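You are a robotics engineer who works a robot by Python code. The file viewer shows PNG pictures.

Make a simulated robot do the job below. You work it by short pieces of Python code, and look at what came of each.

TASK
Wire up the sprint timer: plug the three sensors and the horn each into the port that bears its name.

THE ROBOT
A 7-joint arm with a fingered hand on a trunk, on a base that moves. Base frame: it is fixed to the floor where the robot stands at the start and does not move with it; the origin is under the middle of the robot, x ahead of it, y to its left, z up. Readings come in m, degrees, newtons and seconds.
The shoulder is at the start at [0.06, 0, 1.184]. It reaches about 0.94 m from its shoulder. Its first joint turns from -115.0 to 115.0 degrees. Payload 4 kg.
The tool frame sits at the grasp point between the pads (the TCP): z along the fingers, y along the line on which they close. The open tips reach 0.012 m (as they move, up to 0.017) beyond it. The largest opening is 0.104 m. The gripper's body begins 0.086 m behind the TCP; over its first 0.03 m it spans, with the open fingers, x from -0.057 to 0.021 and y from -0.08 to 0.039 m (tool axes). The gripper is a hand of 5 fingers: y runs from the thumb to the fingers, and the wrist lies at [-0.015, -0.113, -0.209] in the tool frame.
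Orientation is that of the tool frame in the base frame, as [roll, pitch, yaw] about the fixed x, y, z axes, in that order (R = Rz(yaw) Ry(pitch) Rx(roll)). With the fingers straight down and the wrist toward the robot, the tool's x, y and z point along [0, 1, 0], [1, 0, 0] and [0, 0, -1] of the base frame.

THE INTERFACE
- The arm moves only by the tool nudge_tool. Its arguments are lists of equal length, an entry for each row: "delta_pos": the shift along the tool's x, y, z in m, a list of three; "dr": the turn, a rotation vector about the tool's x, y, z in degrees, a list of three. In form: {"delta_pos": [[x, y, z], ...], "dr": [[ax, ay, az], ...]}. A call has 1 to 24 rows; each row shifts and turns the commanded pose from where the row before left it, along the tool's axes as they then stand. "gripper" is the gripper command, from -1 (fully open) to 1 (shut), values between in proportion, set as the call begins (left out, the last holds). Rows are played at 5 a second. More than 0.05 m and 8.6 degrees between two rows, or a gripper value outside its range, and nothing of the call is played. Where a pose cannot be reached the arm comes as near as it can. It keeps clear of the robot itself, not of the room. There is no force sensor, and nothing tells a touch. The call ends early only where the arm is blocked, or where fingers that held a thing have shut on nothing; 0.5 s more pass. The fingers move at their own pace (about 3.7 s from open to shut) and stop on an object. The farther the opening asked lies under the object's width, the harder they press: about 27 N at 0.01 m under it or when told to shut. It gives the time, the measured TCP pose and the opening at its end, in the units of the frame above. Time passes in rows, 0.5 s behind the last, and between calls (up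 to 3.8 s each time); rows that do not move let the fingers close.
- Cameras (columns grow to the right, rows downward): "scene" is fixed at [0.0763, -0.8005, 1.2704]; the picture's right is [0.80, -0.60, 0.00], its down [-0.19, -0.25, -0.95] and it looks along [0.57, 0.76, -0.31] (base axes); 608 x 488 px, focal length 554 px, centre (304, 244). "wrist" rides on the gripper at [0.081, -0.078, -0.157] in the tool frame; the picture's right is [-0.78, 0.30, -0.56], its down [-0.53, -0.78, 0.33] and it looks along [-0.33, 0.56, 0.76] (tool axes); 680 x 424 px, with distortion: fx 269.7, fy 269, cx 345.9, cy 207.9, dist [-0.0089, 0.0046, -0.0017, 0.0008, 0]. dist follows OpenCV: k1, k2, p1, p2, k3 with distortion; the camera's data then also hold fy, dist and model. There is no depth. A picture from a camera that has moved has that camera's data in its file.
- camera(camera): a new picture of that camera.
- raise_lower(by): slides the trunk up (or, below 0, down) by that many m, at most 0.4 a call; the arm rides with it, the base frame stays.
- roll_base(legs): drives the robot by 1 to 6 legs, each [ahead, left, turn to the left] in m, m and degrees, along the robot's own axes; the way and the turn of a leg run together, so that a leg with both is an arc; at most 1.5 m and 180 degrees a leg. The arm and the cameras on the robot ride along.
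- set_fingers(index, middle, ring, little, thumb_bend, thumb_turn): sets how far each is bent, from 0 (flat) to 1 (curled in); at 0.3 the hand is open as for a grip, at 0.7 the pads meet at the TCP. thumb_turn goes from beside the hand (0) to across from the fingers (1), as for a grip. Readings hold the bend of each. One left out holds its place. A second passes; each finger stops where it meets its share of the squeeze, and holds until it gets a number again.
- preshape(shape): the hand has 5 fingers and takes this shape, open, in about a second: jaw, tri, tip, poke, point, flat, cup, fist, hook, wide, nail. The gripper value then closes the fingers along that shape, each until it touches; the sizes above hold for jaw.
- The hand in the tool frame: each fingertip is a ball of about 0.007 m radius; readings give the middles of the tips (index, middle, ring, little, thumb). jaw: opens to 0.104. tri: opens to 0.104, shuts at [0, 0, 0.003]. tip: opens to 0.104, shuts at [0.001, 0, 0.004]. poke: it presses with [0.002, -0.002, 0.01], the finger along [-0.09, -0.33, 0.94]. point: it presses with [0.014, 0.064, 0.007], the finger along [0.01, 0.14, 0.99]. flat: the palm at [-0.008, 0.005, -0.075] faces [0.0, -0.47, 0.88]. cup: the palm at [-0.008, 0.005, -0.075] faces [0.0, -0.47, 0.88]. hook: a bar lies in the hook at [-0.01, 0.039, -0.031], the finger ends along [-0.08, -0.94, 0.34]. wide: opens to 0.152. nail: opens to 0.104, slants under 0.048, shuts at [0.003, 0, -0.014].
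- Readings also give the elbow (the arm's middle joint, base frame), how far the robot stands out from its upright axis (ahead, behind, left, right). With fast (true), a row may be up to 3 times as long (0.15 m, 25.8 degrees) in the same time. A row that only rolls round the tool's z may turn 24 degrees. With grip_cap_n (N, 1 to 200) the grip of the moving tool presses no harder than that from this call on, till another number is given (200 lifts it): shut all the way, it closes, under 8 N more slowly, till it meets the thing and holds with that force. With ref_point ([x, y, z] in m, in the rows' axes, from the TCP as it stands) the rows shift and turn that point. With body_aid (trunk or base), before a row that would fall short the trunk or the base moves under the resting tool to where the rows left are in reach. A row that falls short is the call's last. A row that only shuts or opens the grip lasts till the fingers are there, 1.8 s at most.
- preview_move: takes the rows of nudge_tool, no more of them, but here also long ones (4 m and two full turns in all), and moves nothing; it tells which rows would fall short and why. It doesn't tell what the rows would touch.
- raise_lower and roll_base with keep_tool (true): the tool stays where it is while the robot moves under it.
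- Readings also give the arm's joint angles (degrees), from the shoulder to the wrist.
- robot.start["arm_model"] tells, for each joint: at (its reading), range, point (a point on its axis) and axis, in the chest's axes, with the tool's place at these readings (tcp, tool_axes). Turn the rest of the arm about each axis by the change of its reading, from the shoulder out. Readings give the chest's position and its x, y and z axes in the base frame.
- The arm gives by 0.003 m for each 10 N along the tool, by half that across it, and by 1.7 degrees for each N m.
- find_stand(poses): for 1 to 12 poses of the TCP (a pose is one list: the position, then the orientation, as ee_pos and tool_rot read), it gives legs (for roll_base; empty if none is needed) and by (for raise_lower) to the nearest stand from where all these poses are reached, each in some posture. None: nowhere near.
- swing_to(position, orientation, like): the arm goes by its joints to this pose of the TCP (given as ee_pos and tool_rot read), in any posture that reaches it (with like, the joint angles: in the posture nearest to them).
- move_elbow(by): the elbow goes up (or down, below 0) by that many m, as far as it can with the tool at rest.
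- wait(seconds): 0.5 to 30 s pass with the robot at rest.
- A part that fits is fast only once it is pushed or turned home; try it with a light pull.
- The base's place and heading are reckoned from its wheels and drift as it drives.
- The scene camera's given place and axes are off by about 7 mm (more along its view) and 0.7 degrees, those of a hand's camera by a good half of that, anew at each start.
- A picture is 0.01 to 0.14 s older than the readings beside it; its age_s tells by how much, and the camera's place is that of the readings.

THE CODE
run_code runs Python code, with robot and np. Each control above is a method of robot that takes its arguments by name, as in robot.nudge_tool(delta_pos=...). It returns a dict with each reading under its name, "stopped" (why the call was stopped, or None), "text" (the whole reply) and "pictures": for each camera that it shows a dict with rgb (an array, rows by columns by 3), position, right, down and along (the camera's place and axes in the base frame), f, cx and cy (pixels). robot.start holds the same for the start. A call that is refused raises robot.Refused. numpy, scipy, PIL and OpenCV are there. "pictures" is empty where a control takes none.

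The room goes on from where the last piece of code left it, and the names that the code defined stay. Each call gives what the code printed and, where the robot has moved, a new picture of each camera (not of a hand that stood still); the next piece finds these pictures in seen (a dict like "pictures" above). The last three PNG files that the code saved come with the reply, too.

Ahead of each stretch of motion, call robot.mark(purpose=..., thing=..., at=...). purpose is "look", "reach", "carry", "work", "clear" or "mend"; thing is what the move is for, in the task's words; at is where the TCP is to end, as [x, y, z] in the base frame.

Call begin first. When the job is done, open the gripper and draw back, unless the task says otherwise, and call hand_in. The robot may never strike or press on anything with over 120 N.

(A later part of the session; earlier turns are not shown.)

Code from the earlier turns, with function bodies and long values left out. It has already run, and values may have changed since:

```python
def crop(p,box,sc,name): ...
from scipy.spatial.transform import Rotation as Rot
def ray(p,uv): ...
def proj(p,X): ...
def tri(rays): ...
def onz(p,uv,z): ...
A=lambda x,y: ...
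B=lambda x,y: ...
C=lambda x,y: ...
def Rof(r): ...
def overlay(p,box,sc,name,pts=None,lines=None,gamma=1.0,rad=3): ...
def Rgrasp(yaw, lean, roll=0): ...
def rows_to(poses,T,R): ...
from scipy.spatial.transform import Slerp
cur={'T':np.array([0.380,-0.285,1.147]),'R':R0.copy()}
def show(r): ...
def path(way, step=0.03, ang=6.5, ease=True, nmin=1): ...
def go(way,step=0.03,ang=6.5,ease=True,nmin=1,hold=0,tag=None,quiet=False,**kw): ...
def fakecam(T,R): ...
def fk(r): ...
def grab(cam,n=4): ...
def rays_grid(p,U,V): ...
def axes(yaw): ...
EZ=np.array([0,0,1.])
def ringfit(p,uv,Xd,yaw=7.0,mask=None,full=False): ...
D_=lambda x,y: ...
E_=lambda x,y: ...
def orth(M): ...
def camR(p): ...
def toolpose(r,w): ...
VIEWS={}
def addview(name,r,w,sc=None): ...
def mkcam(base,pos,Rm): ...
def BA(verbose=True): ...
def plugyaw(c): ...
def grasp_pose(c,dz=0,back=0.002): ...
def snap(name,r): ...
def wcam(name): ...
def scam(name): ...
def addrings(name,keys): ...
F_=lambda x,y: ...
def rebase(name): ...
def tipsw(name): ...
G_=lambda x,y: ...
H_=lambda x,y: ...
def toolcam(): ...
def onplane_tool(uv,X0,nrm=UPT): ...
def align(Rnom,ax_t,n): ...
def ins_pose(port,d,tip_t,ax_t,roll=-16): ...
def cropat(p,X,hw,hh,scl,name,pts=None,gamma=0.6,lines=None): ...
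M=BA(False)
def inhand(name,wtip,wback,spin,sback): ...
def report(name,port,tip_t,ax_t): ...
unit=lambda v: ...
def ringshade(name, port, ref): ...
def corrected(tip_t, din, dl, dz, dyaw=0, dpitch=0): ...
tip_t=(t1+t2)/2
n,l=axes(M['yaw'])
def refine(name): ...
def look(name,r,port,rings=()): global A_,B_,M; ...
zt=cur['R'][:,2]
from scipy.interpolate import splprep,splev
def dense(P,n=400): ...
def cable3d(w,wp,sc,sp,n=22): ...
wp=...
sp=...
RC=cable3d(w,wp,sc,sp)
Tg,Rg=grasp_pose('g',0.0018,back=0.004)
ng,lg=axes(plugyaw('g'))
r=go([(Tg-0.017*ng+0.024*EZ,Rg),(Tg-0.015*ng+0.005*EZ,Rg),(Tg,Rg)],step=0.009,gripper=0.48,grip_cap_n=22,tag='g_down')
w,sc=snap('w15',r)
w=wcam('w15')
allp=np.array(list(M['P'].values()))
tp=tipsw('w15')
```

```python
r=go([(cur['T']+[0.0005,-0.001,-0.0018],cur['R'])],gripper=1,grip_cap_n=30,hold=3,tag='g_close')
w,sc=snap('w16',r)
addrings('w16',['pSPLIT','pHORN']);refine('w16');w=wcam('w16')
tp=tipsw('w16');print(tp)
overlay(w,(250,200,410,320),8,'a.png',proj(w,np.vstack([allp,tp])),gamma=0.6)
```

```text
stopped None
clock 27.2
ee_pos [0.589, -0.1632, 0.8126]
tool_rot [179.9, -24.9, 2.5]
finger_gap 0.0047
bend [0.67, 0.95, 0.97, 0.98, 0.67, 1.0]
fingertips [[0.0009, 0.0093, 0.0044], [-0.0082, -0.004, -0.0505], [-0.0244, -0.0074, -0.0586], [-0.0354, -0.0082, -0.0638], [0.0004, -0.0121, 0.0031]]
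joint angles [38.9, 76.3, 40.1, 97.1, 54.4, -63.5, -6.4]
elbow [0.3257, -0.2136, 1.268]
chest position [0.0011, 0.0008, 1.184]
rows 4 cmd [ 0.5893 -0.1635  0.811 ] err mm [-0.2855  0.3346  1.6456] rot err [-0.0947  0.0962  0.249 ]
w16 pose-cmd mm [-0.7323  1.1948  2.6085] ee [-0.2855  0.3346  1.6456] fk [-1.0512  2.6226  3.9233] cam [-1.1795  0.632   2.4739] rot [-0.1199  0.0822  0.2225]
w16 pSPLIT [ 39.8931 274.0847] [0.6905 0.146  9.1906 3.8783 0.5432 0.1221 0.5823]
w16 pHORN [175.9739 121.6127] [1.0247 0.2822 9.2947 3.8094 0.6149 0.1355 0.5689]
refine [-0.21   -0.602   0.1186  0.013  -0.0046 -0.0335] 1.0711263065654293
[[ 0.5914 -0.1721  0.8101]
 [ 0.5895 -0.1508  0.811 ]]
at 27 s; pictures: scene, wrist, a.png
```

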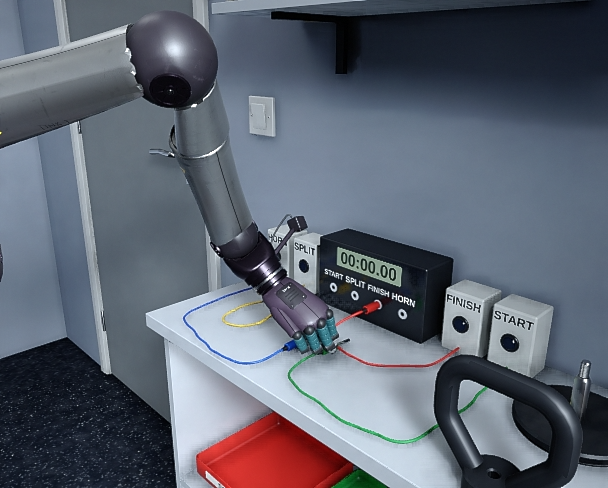

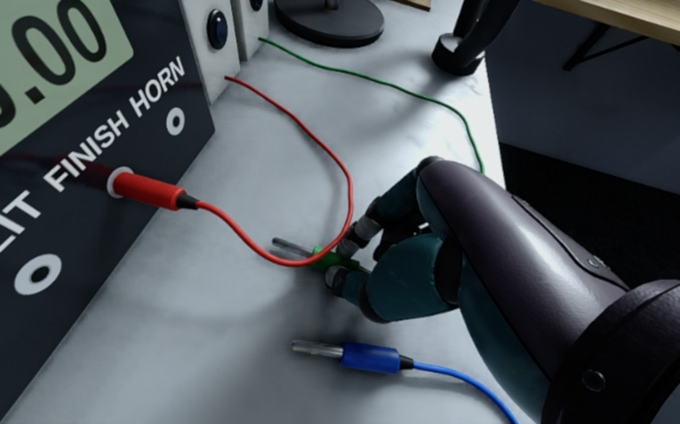

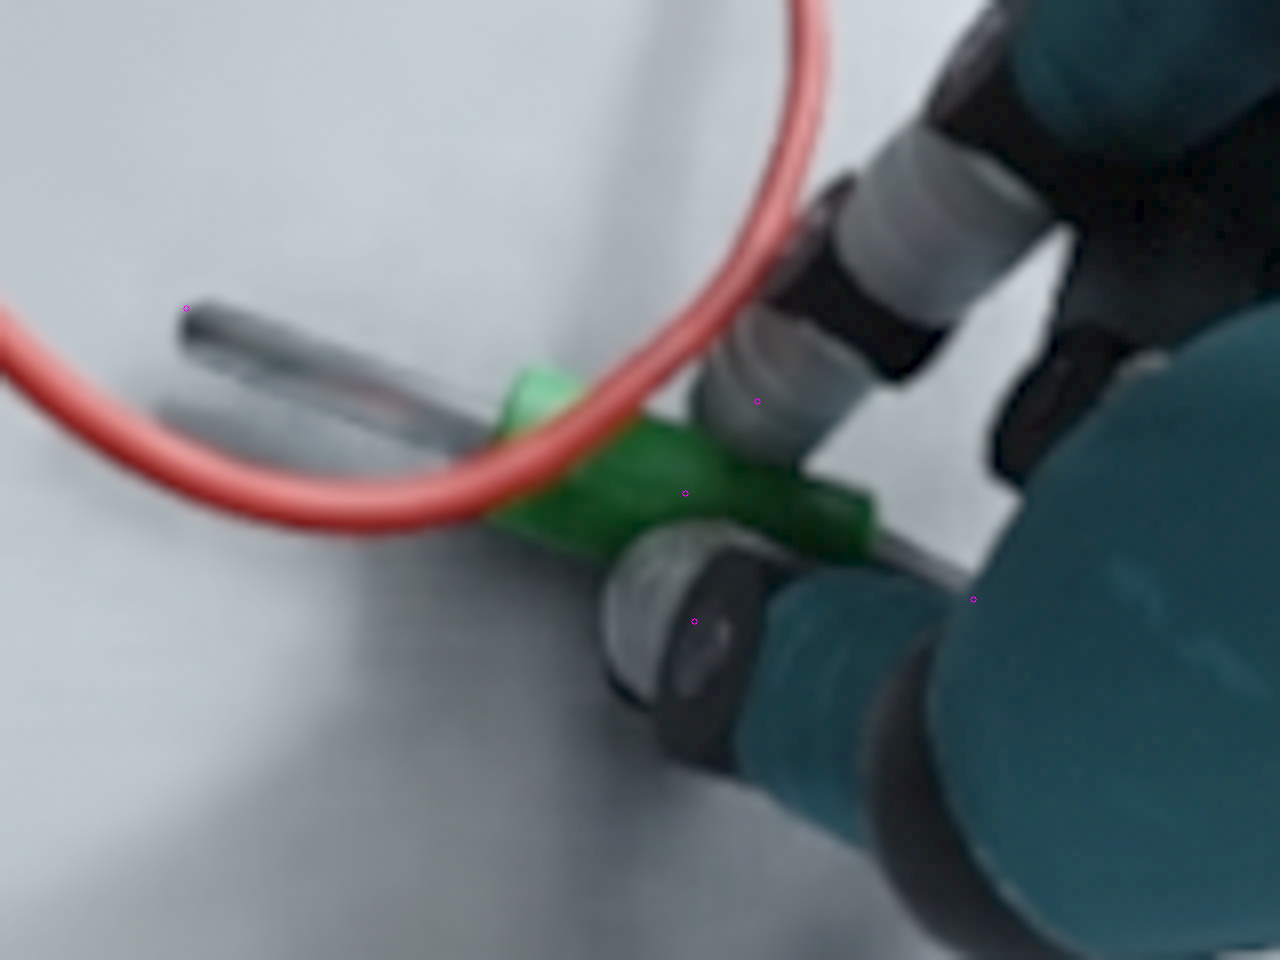

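```python
T,R=M['pose']['w16']
tip_t=R.T@(onz(w,H_(176,320),M['zp']+0.0005)-T);back_t=R.T@(onz(w,H_(852,560),M['zp']+0.0005)-T);ax_t=unit(tip_t-back_t);print(tip_t,back_t,np.linalg.norm(tip_t-back_t))
X0=(tip_t+back_t)/2
Ti,Ri=ins_pose('pSTART',-0.012,tip_t,ax_t)
dp,dr=rows_to([(Ti,Ri),(Ti+0.05*n,Ri)],cur['T'],cur['R']);print(robot.preview_move(delta_pos=dp,dr=dr)['text'])
robot.mark(purpose='carry',thing='START sensor plug (green)',at=Ti.tolist())
c0=cur['T'].copy();Rc=cur['R']
half=Slerp([0,1],Rot.from_matrix([Rc,Ri]))
r=go([(c0-0.020*ng+0.004*lg+0.009*EZ,Rc),(c0-0.030*ng+0.022*lg+0.021*EZ,Rc),(c0-0.018*ng+0.052*lg+0.044*EZ,half(0.35).as_matrix())],step=0.013,ang=4,tag='g_lift')
w,sc=snap('w17',r)
T,R=VIEWS['w17']['T'],VIEWS['w17']['R']
overlay(w,(250,200,410,320),8,'a.png',proj(w,np.vstack([T+R@tip_t,T+R@back_t,tipsw('w17')])),gamma=0.6)
overlay(sc,(260,270,420,400),7,'b.png',proj(sc,np.vstack([T+R@tip_t,T+R@back_t])),gamma=0.9)
```

```text
[ 0.0458 -0.002   0.0272] [-0.0111 -0.001   0.0008] 0.06280208308255164
every row is in reach
fingertips at the last pose, as now bent (base frame): [[0.696, -0.042, 0.851], [0.662, -0.021, 0.891], [0.643, -0.02, 0.89], [0.631, -0.021, 0.89], [0.693, -0.022, 0.845]]
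stopped stopped in row 7: the held thing left the tool; the commanded pose is now the measured one
clock 28.8
ee_pos [0.5591, -0.1261, 0.8454]
tool_rot [176.8, -25.0, 4.2]
finger_gap 0.0
bend [0.7, 0.94, 0.96, 0.97, 0.7, 1.0]
fingertips [[0.0016, 0.003, 0.0044], [-0.0085, -0.0038, -0.0489], [-0.0255, -0.0067, -0.0561], [-0.0358, -0.0079, -0.0637], [-0.0007, -0.0057, 0.0026]]
joint angles [36.8, 72.2, 42.2, 106.1, 55.5, -71.4, -1.7]
elbow [0.3248, -0.1975, 1.291]
chest position [0.0014, 0.0012, 1.1841]
rows 8 cmd [ 0.5693 -0.1123  0.855 ] err mm [-10.1947 -13.833   -9.5544] rot err [ 2.683   0.3284 -0.9795]
w17 pose-cmd mm [-10.3741 -13.4759  -8.9894] ee [-10.1947 -13.833   -9.5544] fk [-10.7374 -12.7933  -8.0493] cam [-10.1419 -13.8671  -9.3633] rot [ 2.6283  0.2362 -0.9077]
at 29 s; pictures: scene, wrist, a.png, b.png
```

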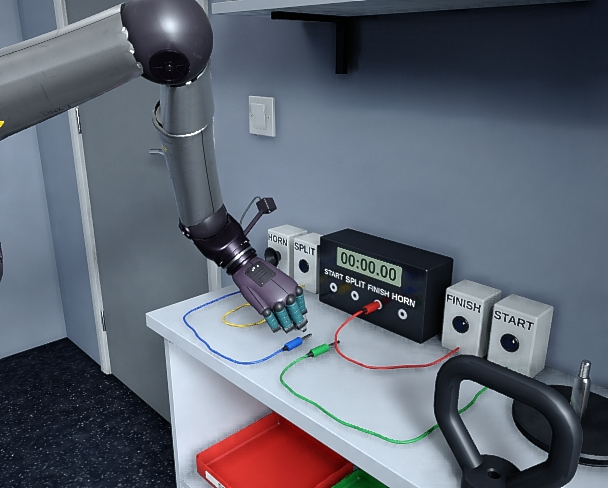

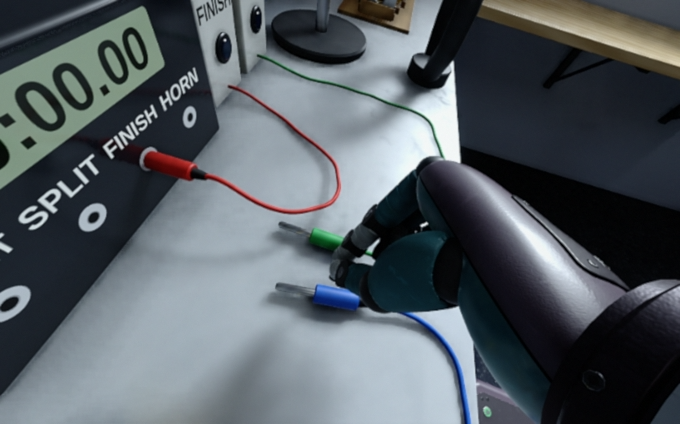

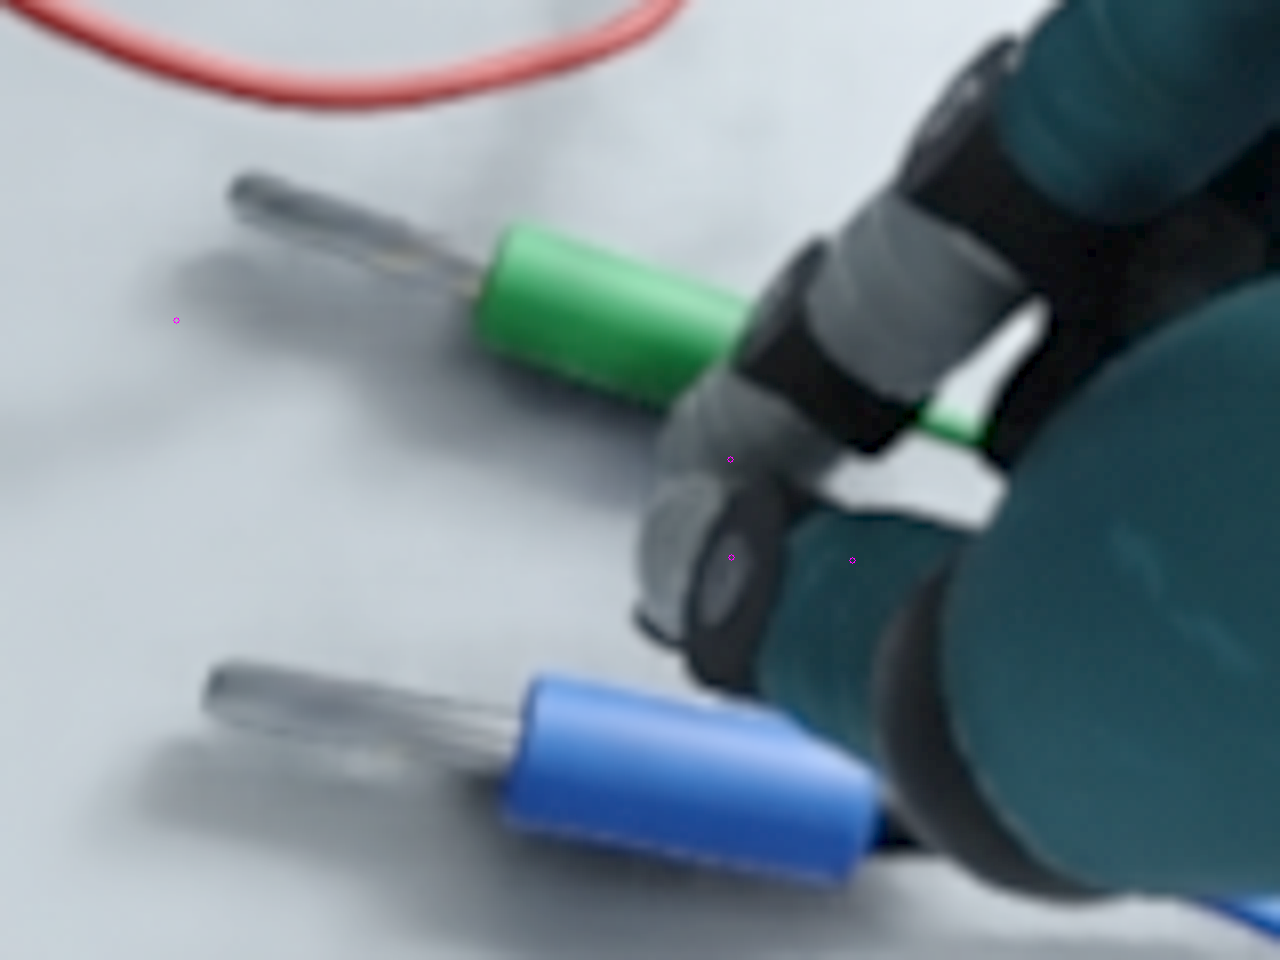

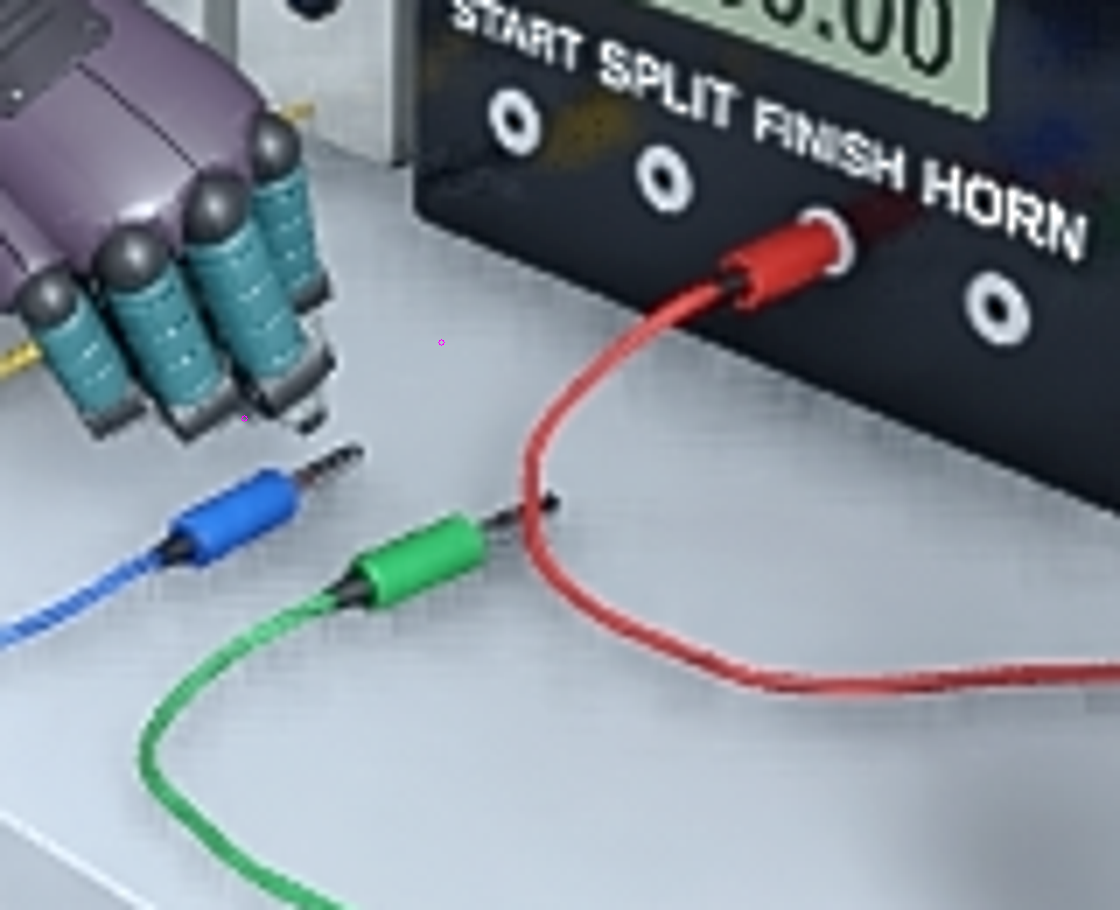

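```python
addrings('w17',['pSPLIT','pHORN']);refine('w17');w=wcam('w17');sc=scam('w17')
cur['T']=VIEWS['w17']['T'].copy();cur['R']=VIEWS['w17']['R'].copy()
gt=onz(w,H_(228,190),M['zp']);gf=onz(w,H_(497,284),M['zp']);gm_s=onz(sc,(260+421/7,270+561/7),M['zp']);gt_s=onz(sc,(260+558/7,270+500/7),M['zp'])
print(gt,gf,gm_s,gt_s)
a=unit(gt-gf);M['P']['gtip']=gt;M['P']['gmid']=gt-0.0465*a;M['P']['gback']=gt-0.0735*a;print(M['P']['gmid'],plugyaw('g'))
Tg,Rg=grasp_pose('g',-0.0015,back=0.002);ng,lg=axes(plugyaw('g'));Tg=Tg-0.0015*lg;print(Tg)
print('thumb',Tg+Rg@[0,-0.022,0.003],'blue',M['P']['bmid'],M['P']['btip'])
robot.mark(purpose='mend',thing='START sensor plug (green)',at=Tg.tolist())
r=go([(Tg-0.006*ng+0.028*EZ,Rg)],step=0.011,ang=4,gripper=0.48,grip_cap_n=16,tag='g_re1')
w,sc=snap('w18',r)
addrings('w18',['pSPLIT','pHORN']);refine('w18');w=wcam('w18');print(tipsw('w18'))
allp=np.array(list(M['P'].values()))
overlay(w,(250,200,410,340),7,'a.png',proj(w,np.vstack([allp,tipsw('w18')])),gamma=0.6)
```

```text
w17 pSPLIT [ 93.4105 217.4079] [0.9405 1.1042 9.2394 3.8305 0.5915 0.1309 0.6069]
w17 pHORN [189.963  117.1962] [1.2293 1.0721 9.3594 3.8068 0.6516 0.148  0.5779]
refine [-0.3868 -0.7291 -0.4683 -0.0042  0.0186 -0.01  ] 2.023893341985472
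[ 0.6232 -0.1532  0.8078] [ 0.5923 -0.1554  0.8078] [ 0.5774 -0.1582  0.8078] [ 0.623  -0.1543  0.8078]
[ 0.5768 -0.1565  0.8078] 4.044105372841009
[ 0.5734 -0.1582  0.8095]
thumb [ 0.5731 -0.1362  0.8067] blue [ 0.5544 -0.1144  0.8078] [ 0.5996 -0.104   0.8074]
stopped None
clock 30.3
ee_pos [0.5663, -0.1581, 0.837]
tool_rot [179.8, -25.2, 4.2]
finger_gap 0.0278
bend [0.58, 0.93, 0.95, 0.96, 0.59, 1.0]
fingertips [[0.0001, 0.0224, 0.004], [-0.0087, -0.004, -0.0471], [-0.0255, -0.007, -0.0562], [-0.0354, -0.008, -0.0622], [0.0003, -0.0223, 0.0028]]
joint angles [41.3, 72.0, 40.7, 104.2, 53.2, -64.0, -4.7]
elbow [0.3113, -0.219, 1.2931]
chest position [0.0013, 0.0007, 1.1841]
rows 5 cmd [ 0.5674 -0.1586  0.8375] err mm [-1.1312  0.5202 -0.458 ] rot err [-0.1663 -0.2125  0.0711]
w18 pose-cmd mm [-1.6823  0.4368  0.1136] ee [-1.1312  0.5202 -0.458 ] fk [-2.0124  0.8735  0.5859] cam [-2.3447 -0.515   0.5732] rot [-0.2027 -0.2099  0.0643]
w18 pSPLIT [ 48.1858 256.6929] [0.8965 0.9744 9.2231 3.8732 0.5644 0.1287 0.6099]
w18 pHORN [169.2718 129.4493] [1.1569 1.1352 9.3143 3.8356 0.6459 0.1354 0.5984]
refine [-0.259  -0.7686 -0.5729  0.0109  0.0237 -0.0334] 2.3773612063514613
[[ 0.5689 -0.1812  0.8335]
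 [ 0.5654 -0.1366  0.8345]]
at 30 s; pictures: scene, wrist, a.png
```

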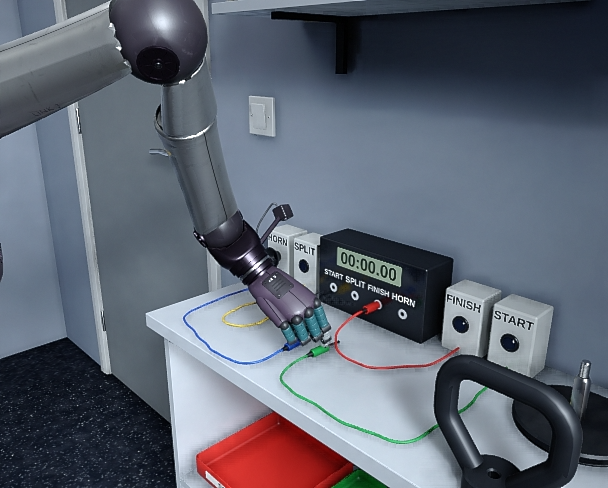

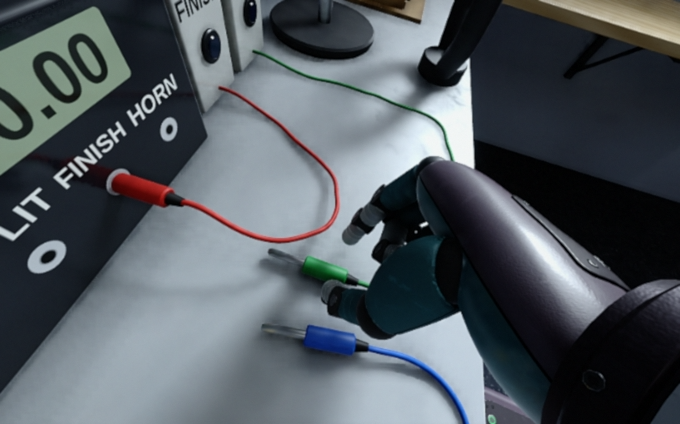

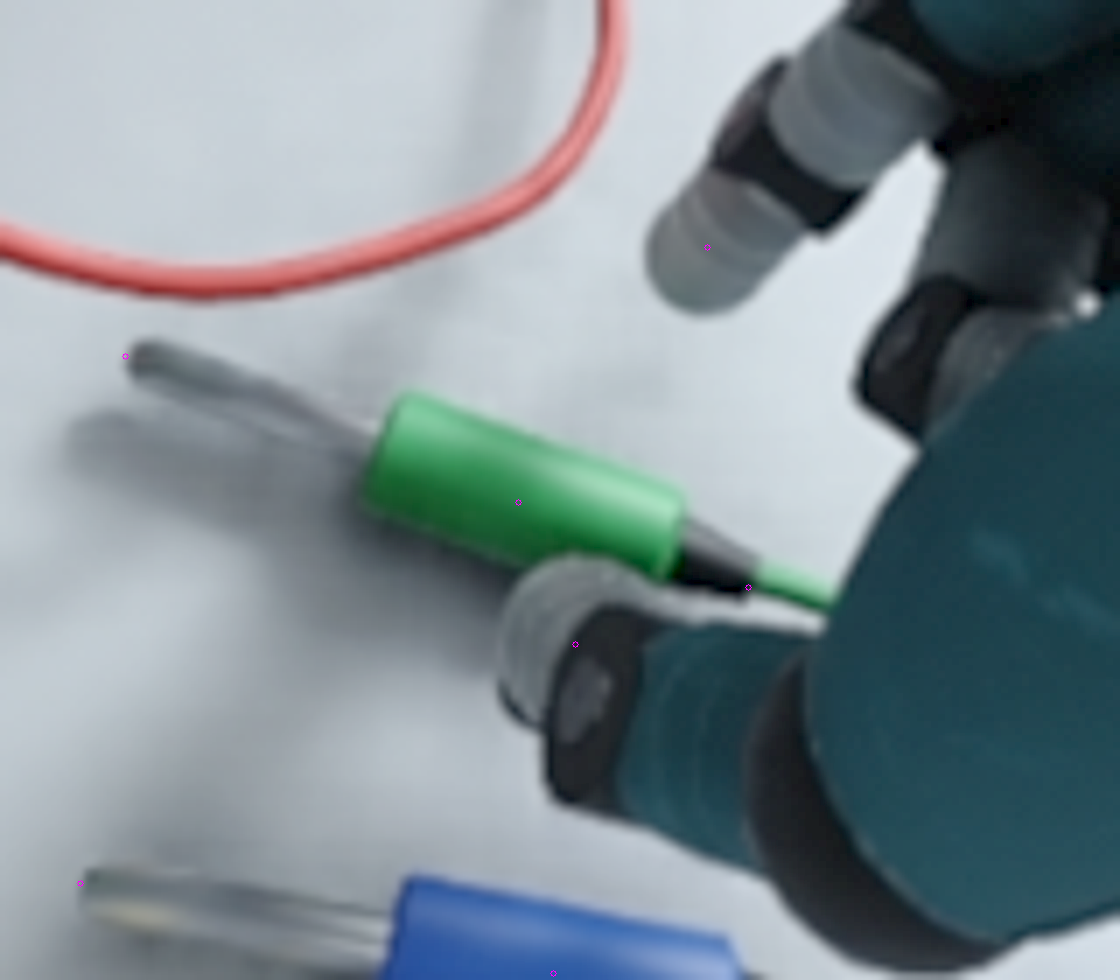

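```python
r=go([(Tg+[0.0015,0.0005,-0.0003],Rg)],step=0.008,hold=1,tag='g_re2')
w,sc=snap('w19',r)
addrings('w19',['pSPLIT','pHORN']);refine('w19');w=wcam('w19');print(tipsw('w19'))
overlay(w,(250,200,410,320),8,'a.png',proj(w,np.vstack([allp,tipsw('w19')])),gamma=0.6)
overlay(sc,(290,310,360,375),14,'b.png',proj(sc,tipsw('w19')),gamma=0.9)
```

```text
stopped None
clock 32.1
ee_pos [0.5738, -0.1576, 0.8121]
tool_rot [179.9, -25.2, 4.3]
finger_gap 0.0254
bend [0.58, 0.93, 0.95, 0.96, 0.6, 1.0]
fingertips [[-0.0003, 0.0209, 0.0037], [-0.0087, -0.004, -0.0471], [-0.0255, -0.007, -0.0562], [-0.0354, -0.008, -0.0622], [0.0, -0.0206, 0.0032]]
joint angles [39.6, 75.6, 39.1, 100.6, 51.6, -63.2, -3.9]
elbow [0.3198, -0.2159, 1.2711]
chest position [0.0018, -0.001, 1.1847]
rows 6 cmd [ 0.5749 -0.1577  0.8092] err mm [-1.1162  0.097   2.942 ] rot err [-0.0758 -0.2061  0.2135]
w19 pose-cmd mm [-0.8097 -0.3073  3.9976] ee [-1.1162  0.097   2.942 ] fk [-0.3632 -0.4302  5.1375] cam [-0.9016 -1.0021  4.3781] rot [-0.0602 -0.2366  0.1712]
w19 pSPLIT [ 26.7751 241.9508] [0.0381 1.0543 9.1783 3.8671 0.5438 0.1167 0.5854]
w19 pHORN [167.7933 106.0094] [0.6181 1.2086 9.2495 3.8135 0.5947 0.1232 0.5745]
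refine [-0.6551  0.038  -0.4252  0.0183  0.0134 -0.0216] 1.517635624619689
[[ 0.5763 -0.1787  0.8093]
 [ 0.5733 -0.1373  0.8098]]
at 32 s; pictures: scene, wrist, a.png, b.png
```

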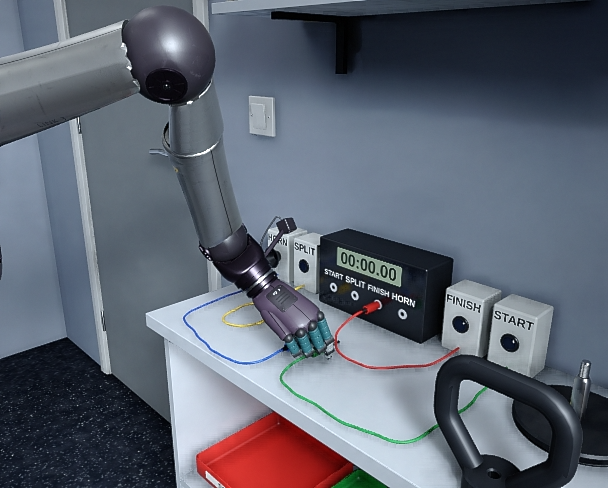

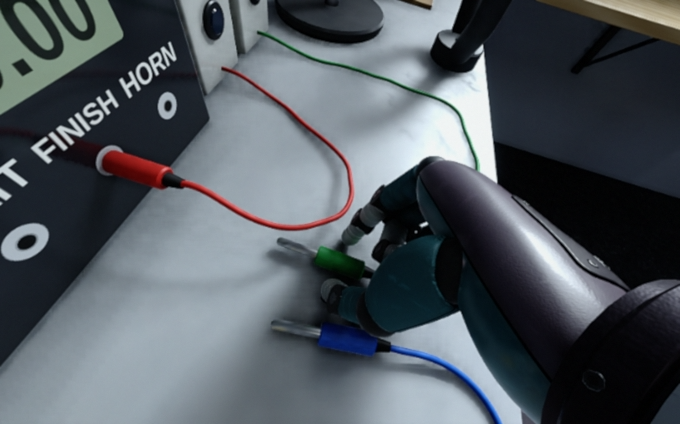

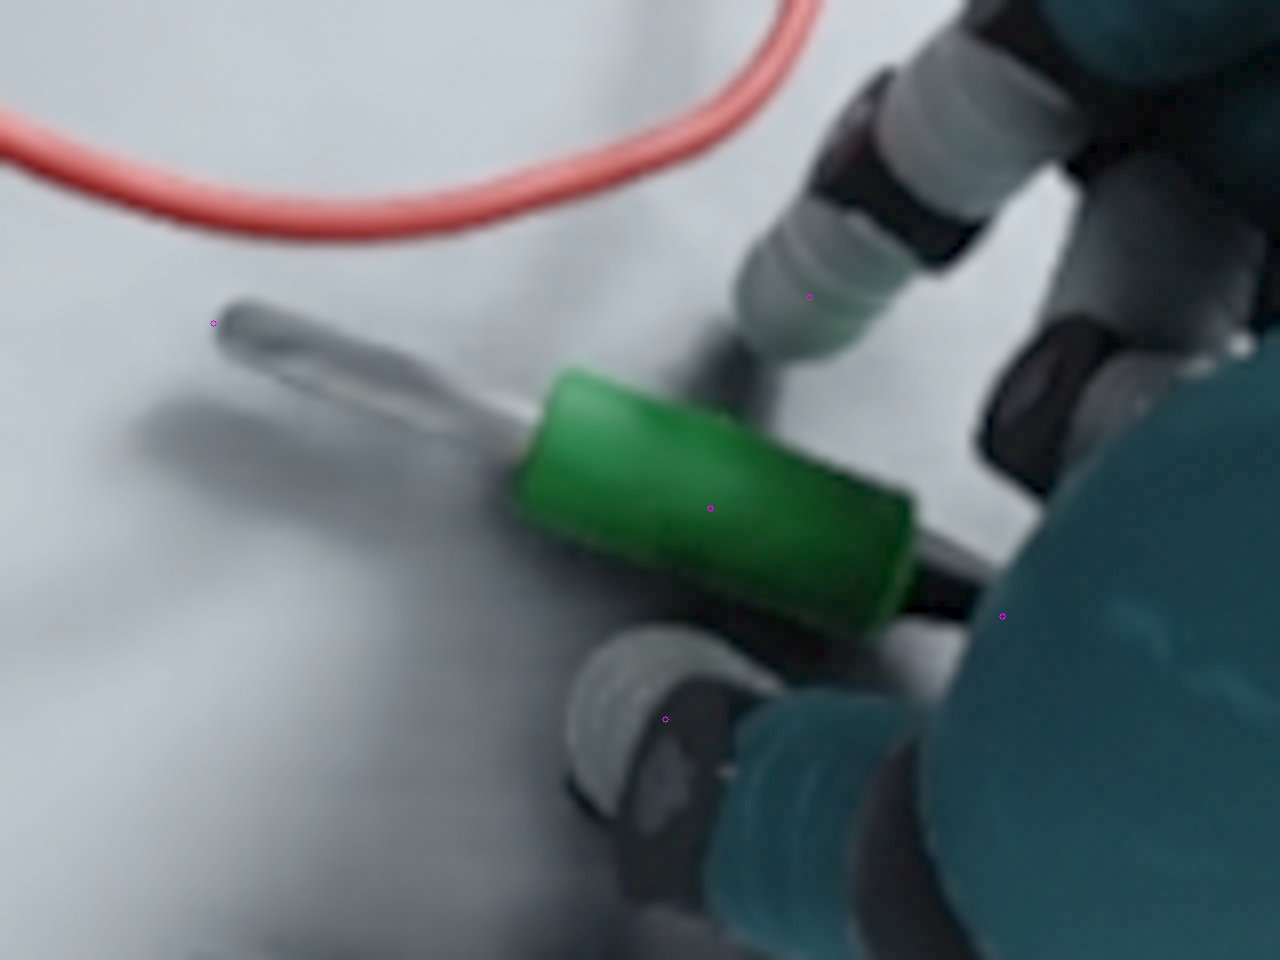

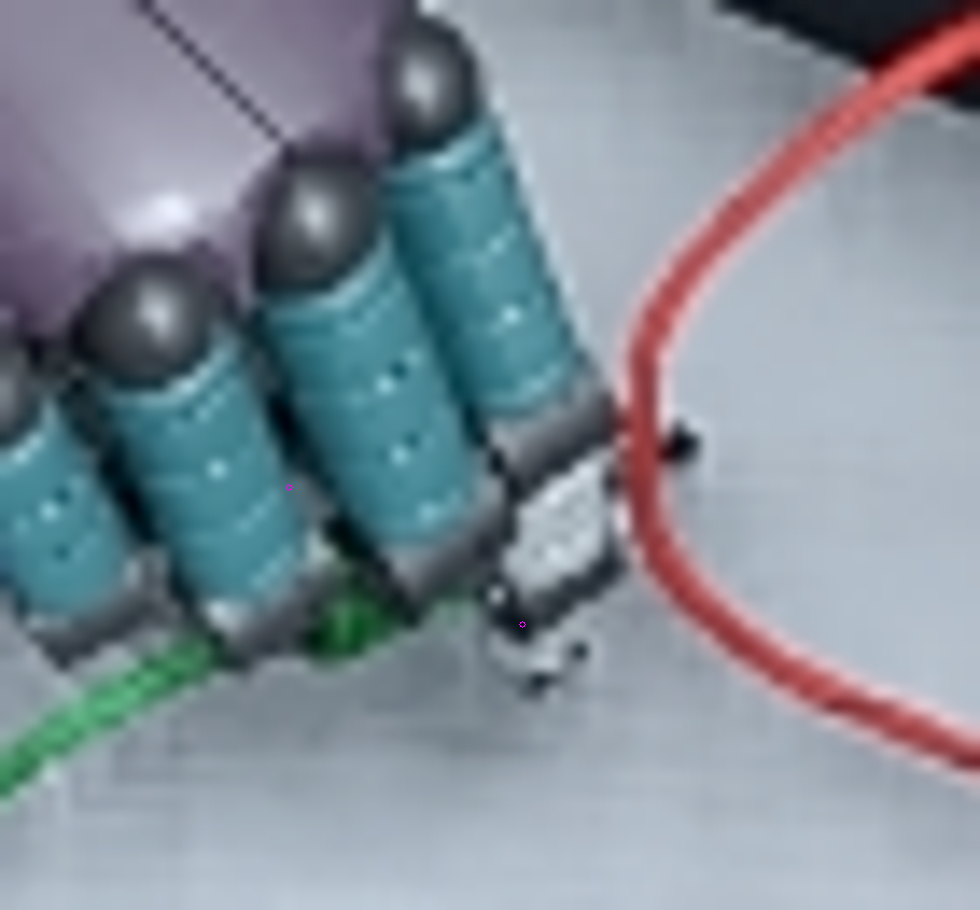

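```python
r=go([],gripper=1,grip_cap_n=12,hold=2,tag='g_close2')
w,sc=snap('w20',r)
addrings('w20',['pSPLIT','pHORN']);refine('w20');w=wcam('w20');print(tipsw('w20'))
overlay(w,(250,200,410,320),8,'a.png',proj(w,np.vstack([allp,tipsw('w20')])),gamma=0.6)
```

```text
stopped None
clock 33.9
ee_pos [0.5754, -0.1577, 0.8113]
tool_rot [179.9, -25.3, 4.2]
finger_gap 0.009
bend [0.67, 0.98, 1.0, 1.0, 0.66, 1.0]
fingertips [[0.0028, 0.0102, 0.0042], [-0.0076, -0.003, -0.0541], [-0.0248, -0.0071, -0.0615], [-0.0361, -0.007, -0.0674], [0.0019, -0.0131, 0.0031]]
joint angles [39.5, 75.8, 39.0, 100.4, 51.5, -63.3, -3.7]
elbow [0.3228, -0.2175, 1.271]
chest position [0.0001, 0.0008, 1.1841]
rows 2 cmd [ 0.5749 -0.1577  0.8092] err mm [ 0.4838 -0.003   2.142 ] rot err [-0.0687 -0.3057  0.1134]
w20 pose-cmd mm [-0.5532  0.3913  2.4453] ee [ 0.4838 -0.003   2.142 ] fk [-1.8341  0.9236  3.1783] cam [-0.6446  0.3468  1.845 ] rot [-0.1101 -0.308   0.052 ]
w20 pSPLIT [ 27.1908 241.312 ] [0.1858 0.1376 9.2041 3.8716 0.5374 0.1255 0.6141]
w20 pHORN [168.4248 105.1019] [0.3467 0.2485 9.2892 3.8128 0.587  0.1321 0.6029]
refine [-0.1343 -0.1209 -0.0293  0.0144  0.0018 -0.0196] 0.19976100328400956
[[ 0.5793 -0.1673  0.809 ]
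 [ 0.5763 -0.1441  0.8096]]
at 34 s; pictures: scene, wrist, a.png
```

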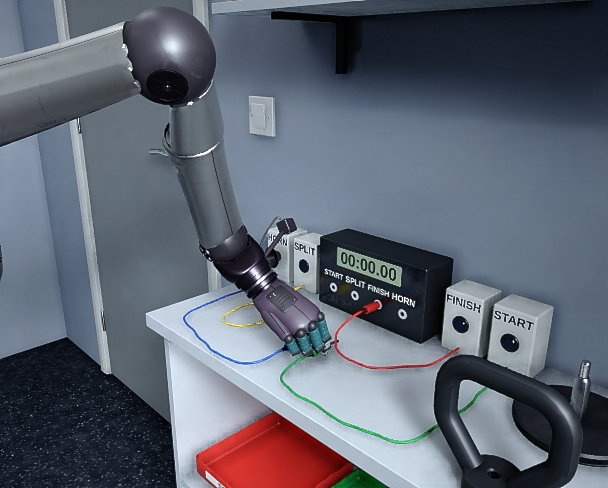

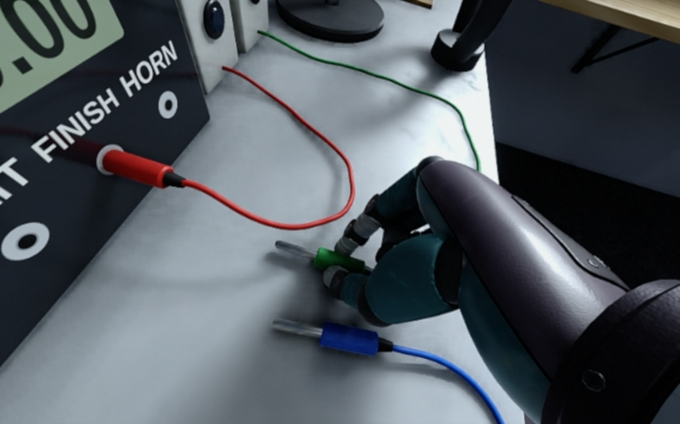

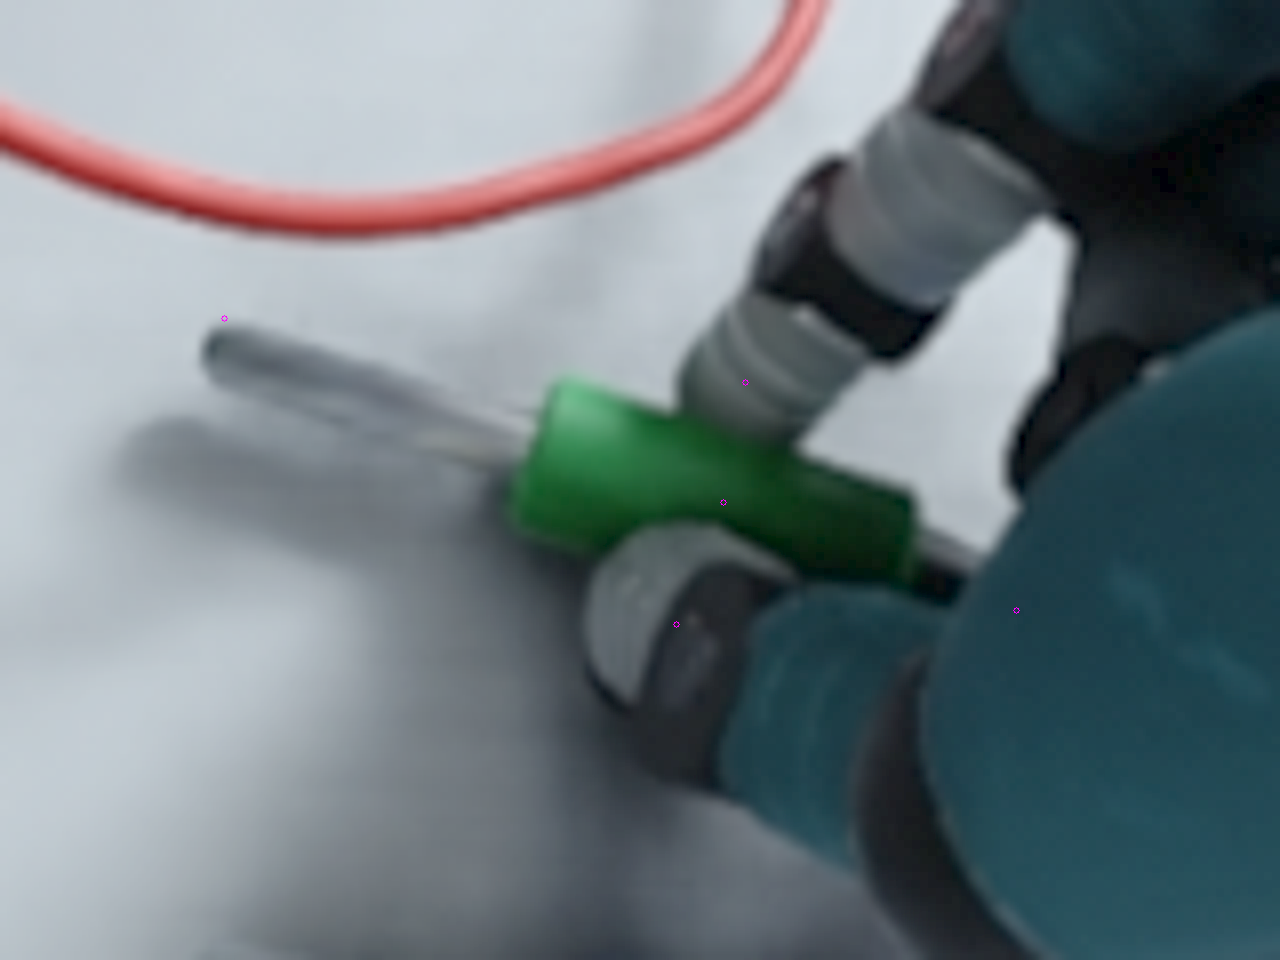

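```python
T,R=M['pose']['w20']
tip_t=R.T@(onz(w,H_(200,347),M['zp']+0.0003)-T);back_t=R.T@(onz(w,H_(897,565),M['zp']+0.0003)-T);ax_t=unit(tip_t-back_t);print(tip_t,back_t,np.linalg.norm(tip_t-back_t))
X0=(tip_t+back_t)/2
robot.mark(purpose='carry',thing='START sensor plug (green)',at=Ti.tolist())
c0=cur['T'].copy();Rc=cur['R']
r=go([(c0+0.008*EZ,Rc),(c0-0.003*ng+0.008*lg+0.016*EZ,Rc),(c0-0.003*ng+0.020*lg+0.026*EZ,Rc)],step=0.008,ang=4,tag='g_lift2')
w,sc=snap('w21',r)
T,R=VIEWS['w21']['T'],VIEWS['w21']['R']
overlay(w,(250,200,410,320),8,'a.png',proj(w,np.vstack([T+R@tip_t,T+R@back_t,tipsw('w21')])),gamma=0.6)
overlay(sc,(260,270,420,400),7,'b.png',proj(sc,np.vstack([T+R@tip_t,T+R@back_t])),gamma=0.9)
```

```text
[ 0.0434 -0.0042  0.0244] [-0.0136 -0.0008 -0.0026] 0.06317380501285903
stopped None
clock 35.5
ee_pos [0.5709, -0.1386, 0.8342]
tool_rot [179.9, -25.1, 4.1]
finger_gap 0.0077
bend [0.66, 1.0, 1.0, 1.0, 0.66, 1.0]
fingertips [[0.0009, 0.0113, 0.0042], [-0.0077, -0.0014, -0.0585], [-0.025, -0.0034, -0.065], [-0.0366, -0.0047, -0.0699], [0.0016, -0.0127, 0.0033]]
joint angles [39.0, 73.3, 41.7, 103.4, 54.2, -66.0, -4.3]
elbow [0.3189, -0.2092, 1.2852]
chest position [0.0025, 0.0001, 1.1836]
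rows 6 cmd [ 0.5705 -0.138   0.8352] err mm [ 0.3868 -0.6416 -0.958 ] rot err [-0.0833 -0.1062  0.0136]
w21 pose-cmd mm [ 0.7044 -0.5482 -0.9091] ee [ 0.3868 -0.6416 -0.958 ] fk [ 0.9994  0.07   -1.1715] cam [ 0.9028 -1.4198 -0.3398] rot [-0.1189 -0.1142  0.0817]
at 35 s; pictures: scene, wrist, a.png, b.png
```

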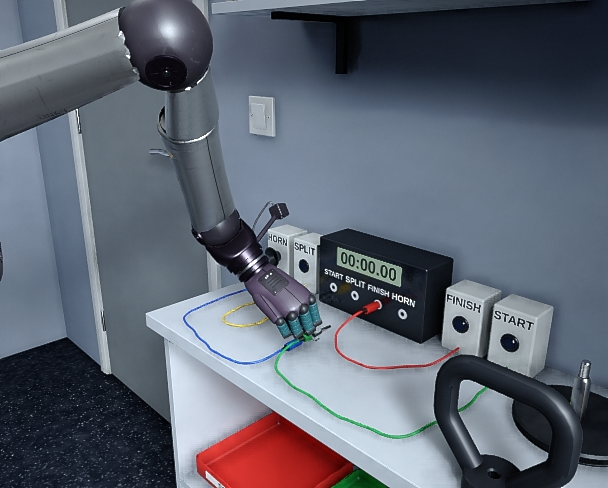

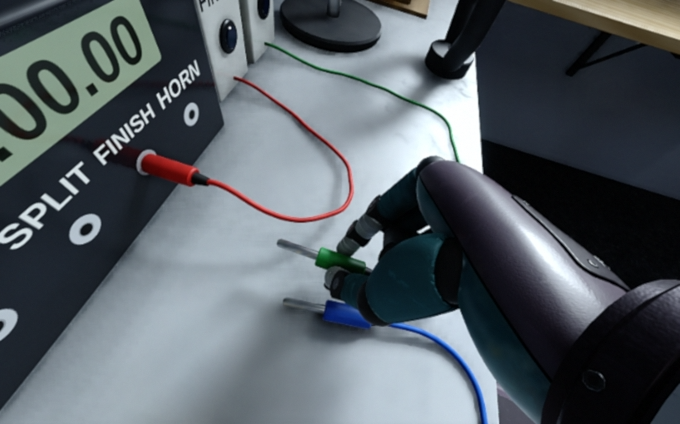

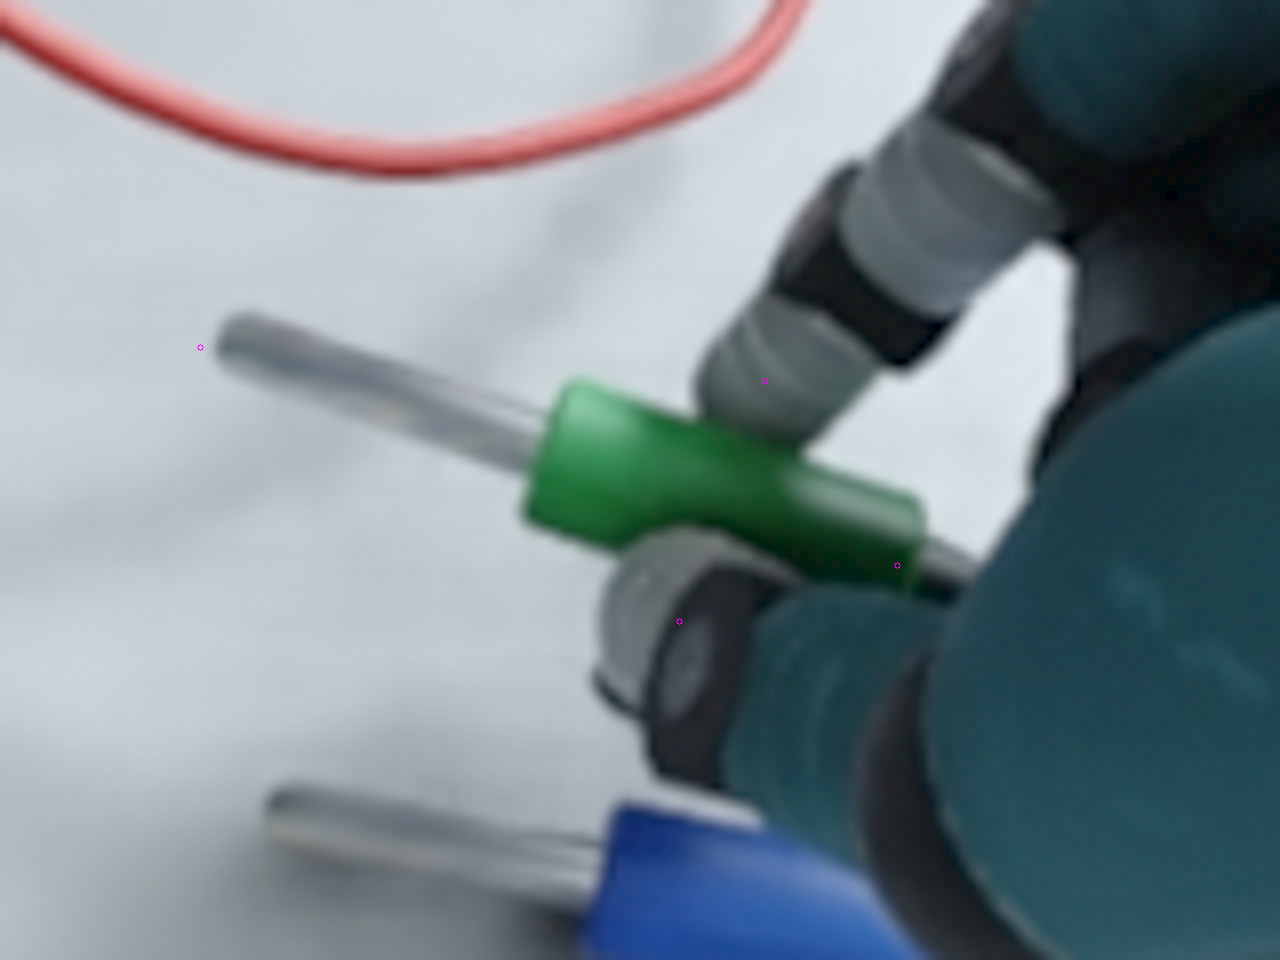

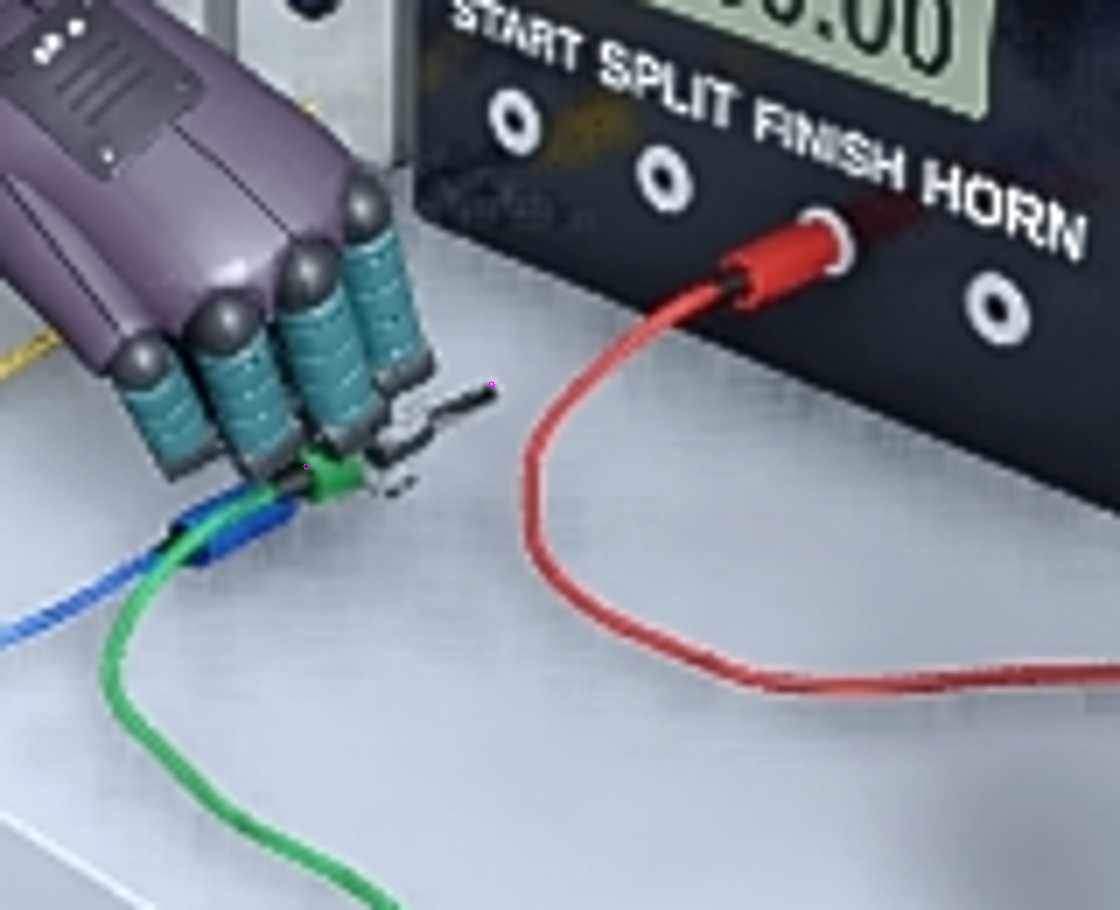

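```python
addrings('w21',['pSPLIT','pHORN']);refine('w21')
J_=lambda x,y:np.array((260+x/7,270+y/7))
t1,b1=inhand('w21',H_(214,333),H_(903,568),J_(497,392),J_(312,476));print(t1,b1,np.linalg.norm(t1-b1))
t2=onplane_tool(H_(214,333),X0);b2=onplane_tool(H_(903,568),X0);print(t2,b2,np.linalg.norm(t2-b2))
tip_t=(t1+t2)/2;back_t=(b1+b2)/2;ax_t=unit(tip_t-back_t);X0=(tip_t+back_t)/2
Ti,Ri=ins_pose('pSTART',-0.007,tip_t,ax_t)
BIAS=np.array([-0.001,0.0003,0.0])
half=Slerp([0,1],Rot.from_matrix([cur['R'],Ri]))
r=go([(Ti-0.052*n-0.04*l+0.022*EZ,half(0.6).as_matrix()),(Ti-BIAS-0.014*n+0.002*EZ,Ri),(Ti-BIAS,Ri)],step=0.014,ang=4,hold=2,tag='g_carry')
look('w22',r,'pSTART',['pSTART','pSPLIT','pHORN'])
```

```text
w21 pSPLIT [ 86.1589 229.2393] [0.6483 0.5687 9.2219 3.847  0.5662 0.134  0.6222]
w21 pHORN [191.6874 114.5233] [1.0499 0.6596 9.3505 3.8138 0.6728 0.1479 0.6009]
refine [-0.3529 -0.5075 -0.0924  0.0039  0.0029 -0.0248] 0.8920641959937539
[ 0.0427 -0.0021  0.0252] [-0.0154  0.0001 -0.0008] 0.06372516777159103
[ 0.043  -0.0026  0.024 ] [-0.0142 -0.0008 -0.0027] 0.0631406860190883
stopped None
clock 38.4
ee_pos [0.6521, -0.04, 0.8486]
tool_rot [162.6, -24.3, 12.9]
finger_gap 0.0076
bend [0.66, 1.0, 1.0, 1.0, 0.67, 1.0]
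fingertips [[0.0009, 0.0113, 0.0042], [-0.0077, -0.0014, -0.0585], [-0.025, -0.0034, -0.065], [-0.0366, -0.0047, -0.0699], [0.0018, -0.0133, 0.0026]]
joint angles [15.3, 79.8, 41.2, 83.8, 60.9, -82.7, -10.3]
elbow [0.3909, -0.0887, 1.2494]
chest position [0.0021, 0.0007, 1.1843]
rows 14 cmd [ 0.6531 -0.0391  0.8497] err mm [-1.0321 -0.903  -1.144 ] rot err [ 0.2071 -0.2302 -0.265 ]
w22 pose-cmd mm [-0.7434 -0.6509 -0.8262] ee [-1.0321 -0.903  -1.144 ] fk [-0.5643 -0.4362  0.0114] cam [-0.4073 -0.4594 -1.577 ] rot [ 0.1647 -0.234  -0.2387]
w22 pSTART [267.4549 238.1348] [-1.1979 -0.2504  9.233   3.8534  0.7157  0.3447  0.3828]
w22 pSPLIT [294.881  192.7492] [-1.4472 -0.2249  9.2289  3.9671  0.7166  0.3919  0.3961]
w22 pHORN [327.5715 138.8425] [-1.4553 -0.417   9.2981  3.7275  0.65    0.4091  0.3592]
refine [ 0.0264  0.8005 -0.2232 -0.0349 -0.0017  0.0046] 2.44733078710633
tip-port (in,left,up) mm [-6.7224 -0.3808 -0.8344] axis left,up deg [-0.2342  0.251 ]
a.png (np.int64(248), np.int64(211), np.int64(388), np.int64(301)) 9
b.png (np.int64(285), np.int64(265), np.int64(355), np.int64(321)) 16
at 38 s; pictures: scene, wrist, a.png, b.png
```

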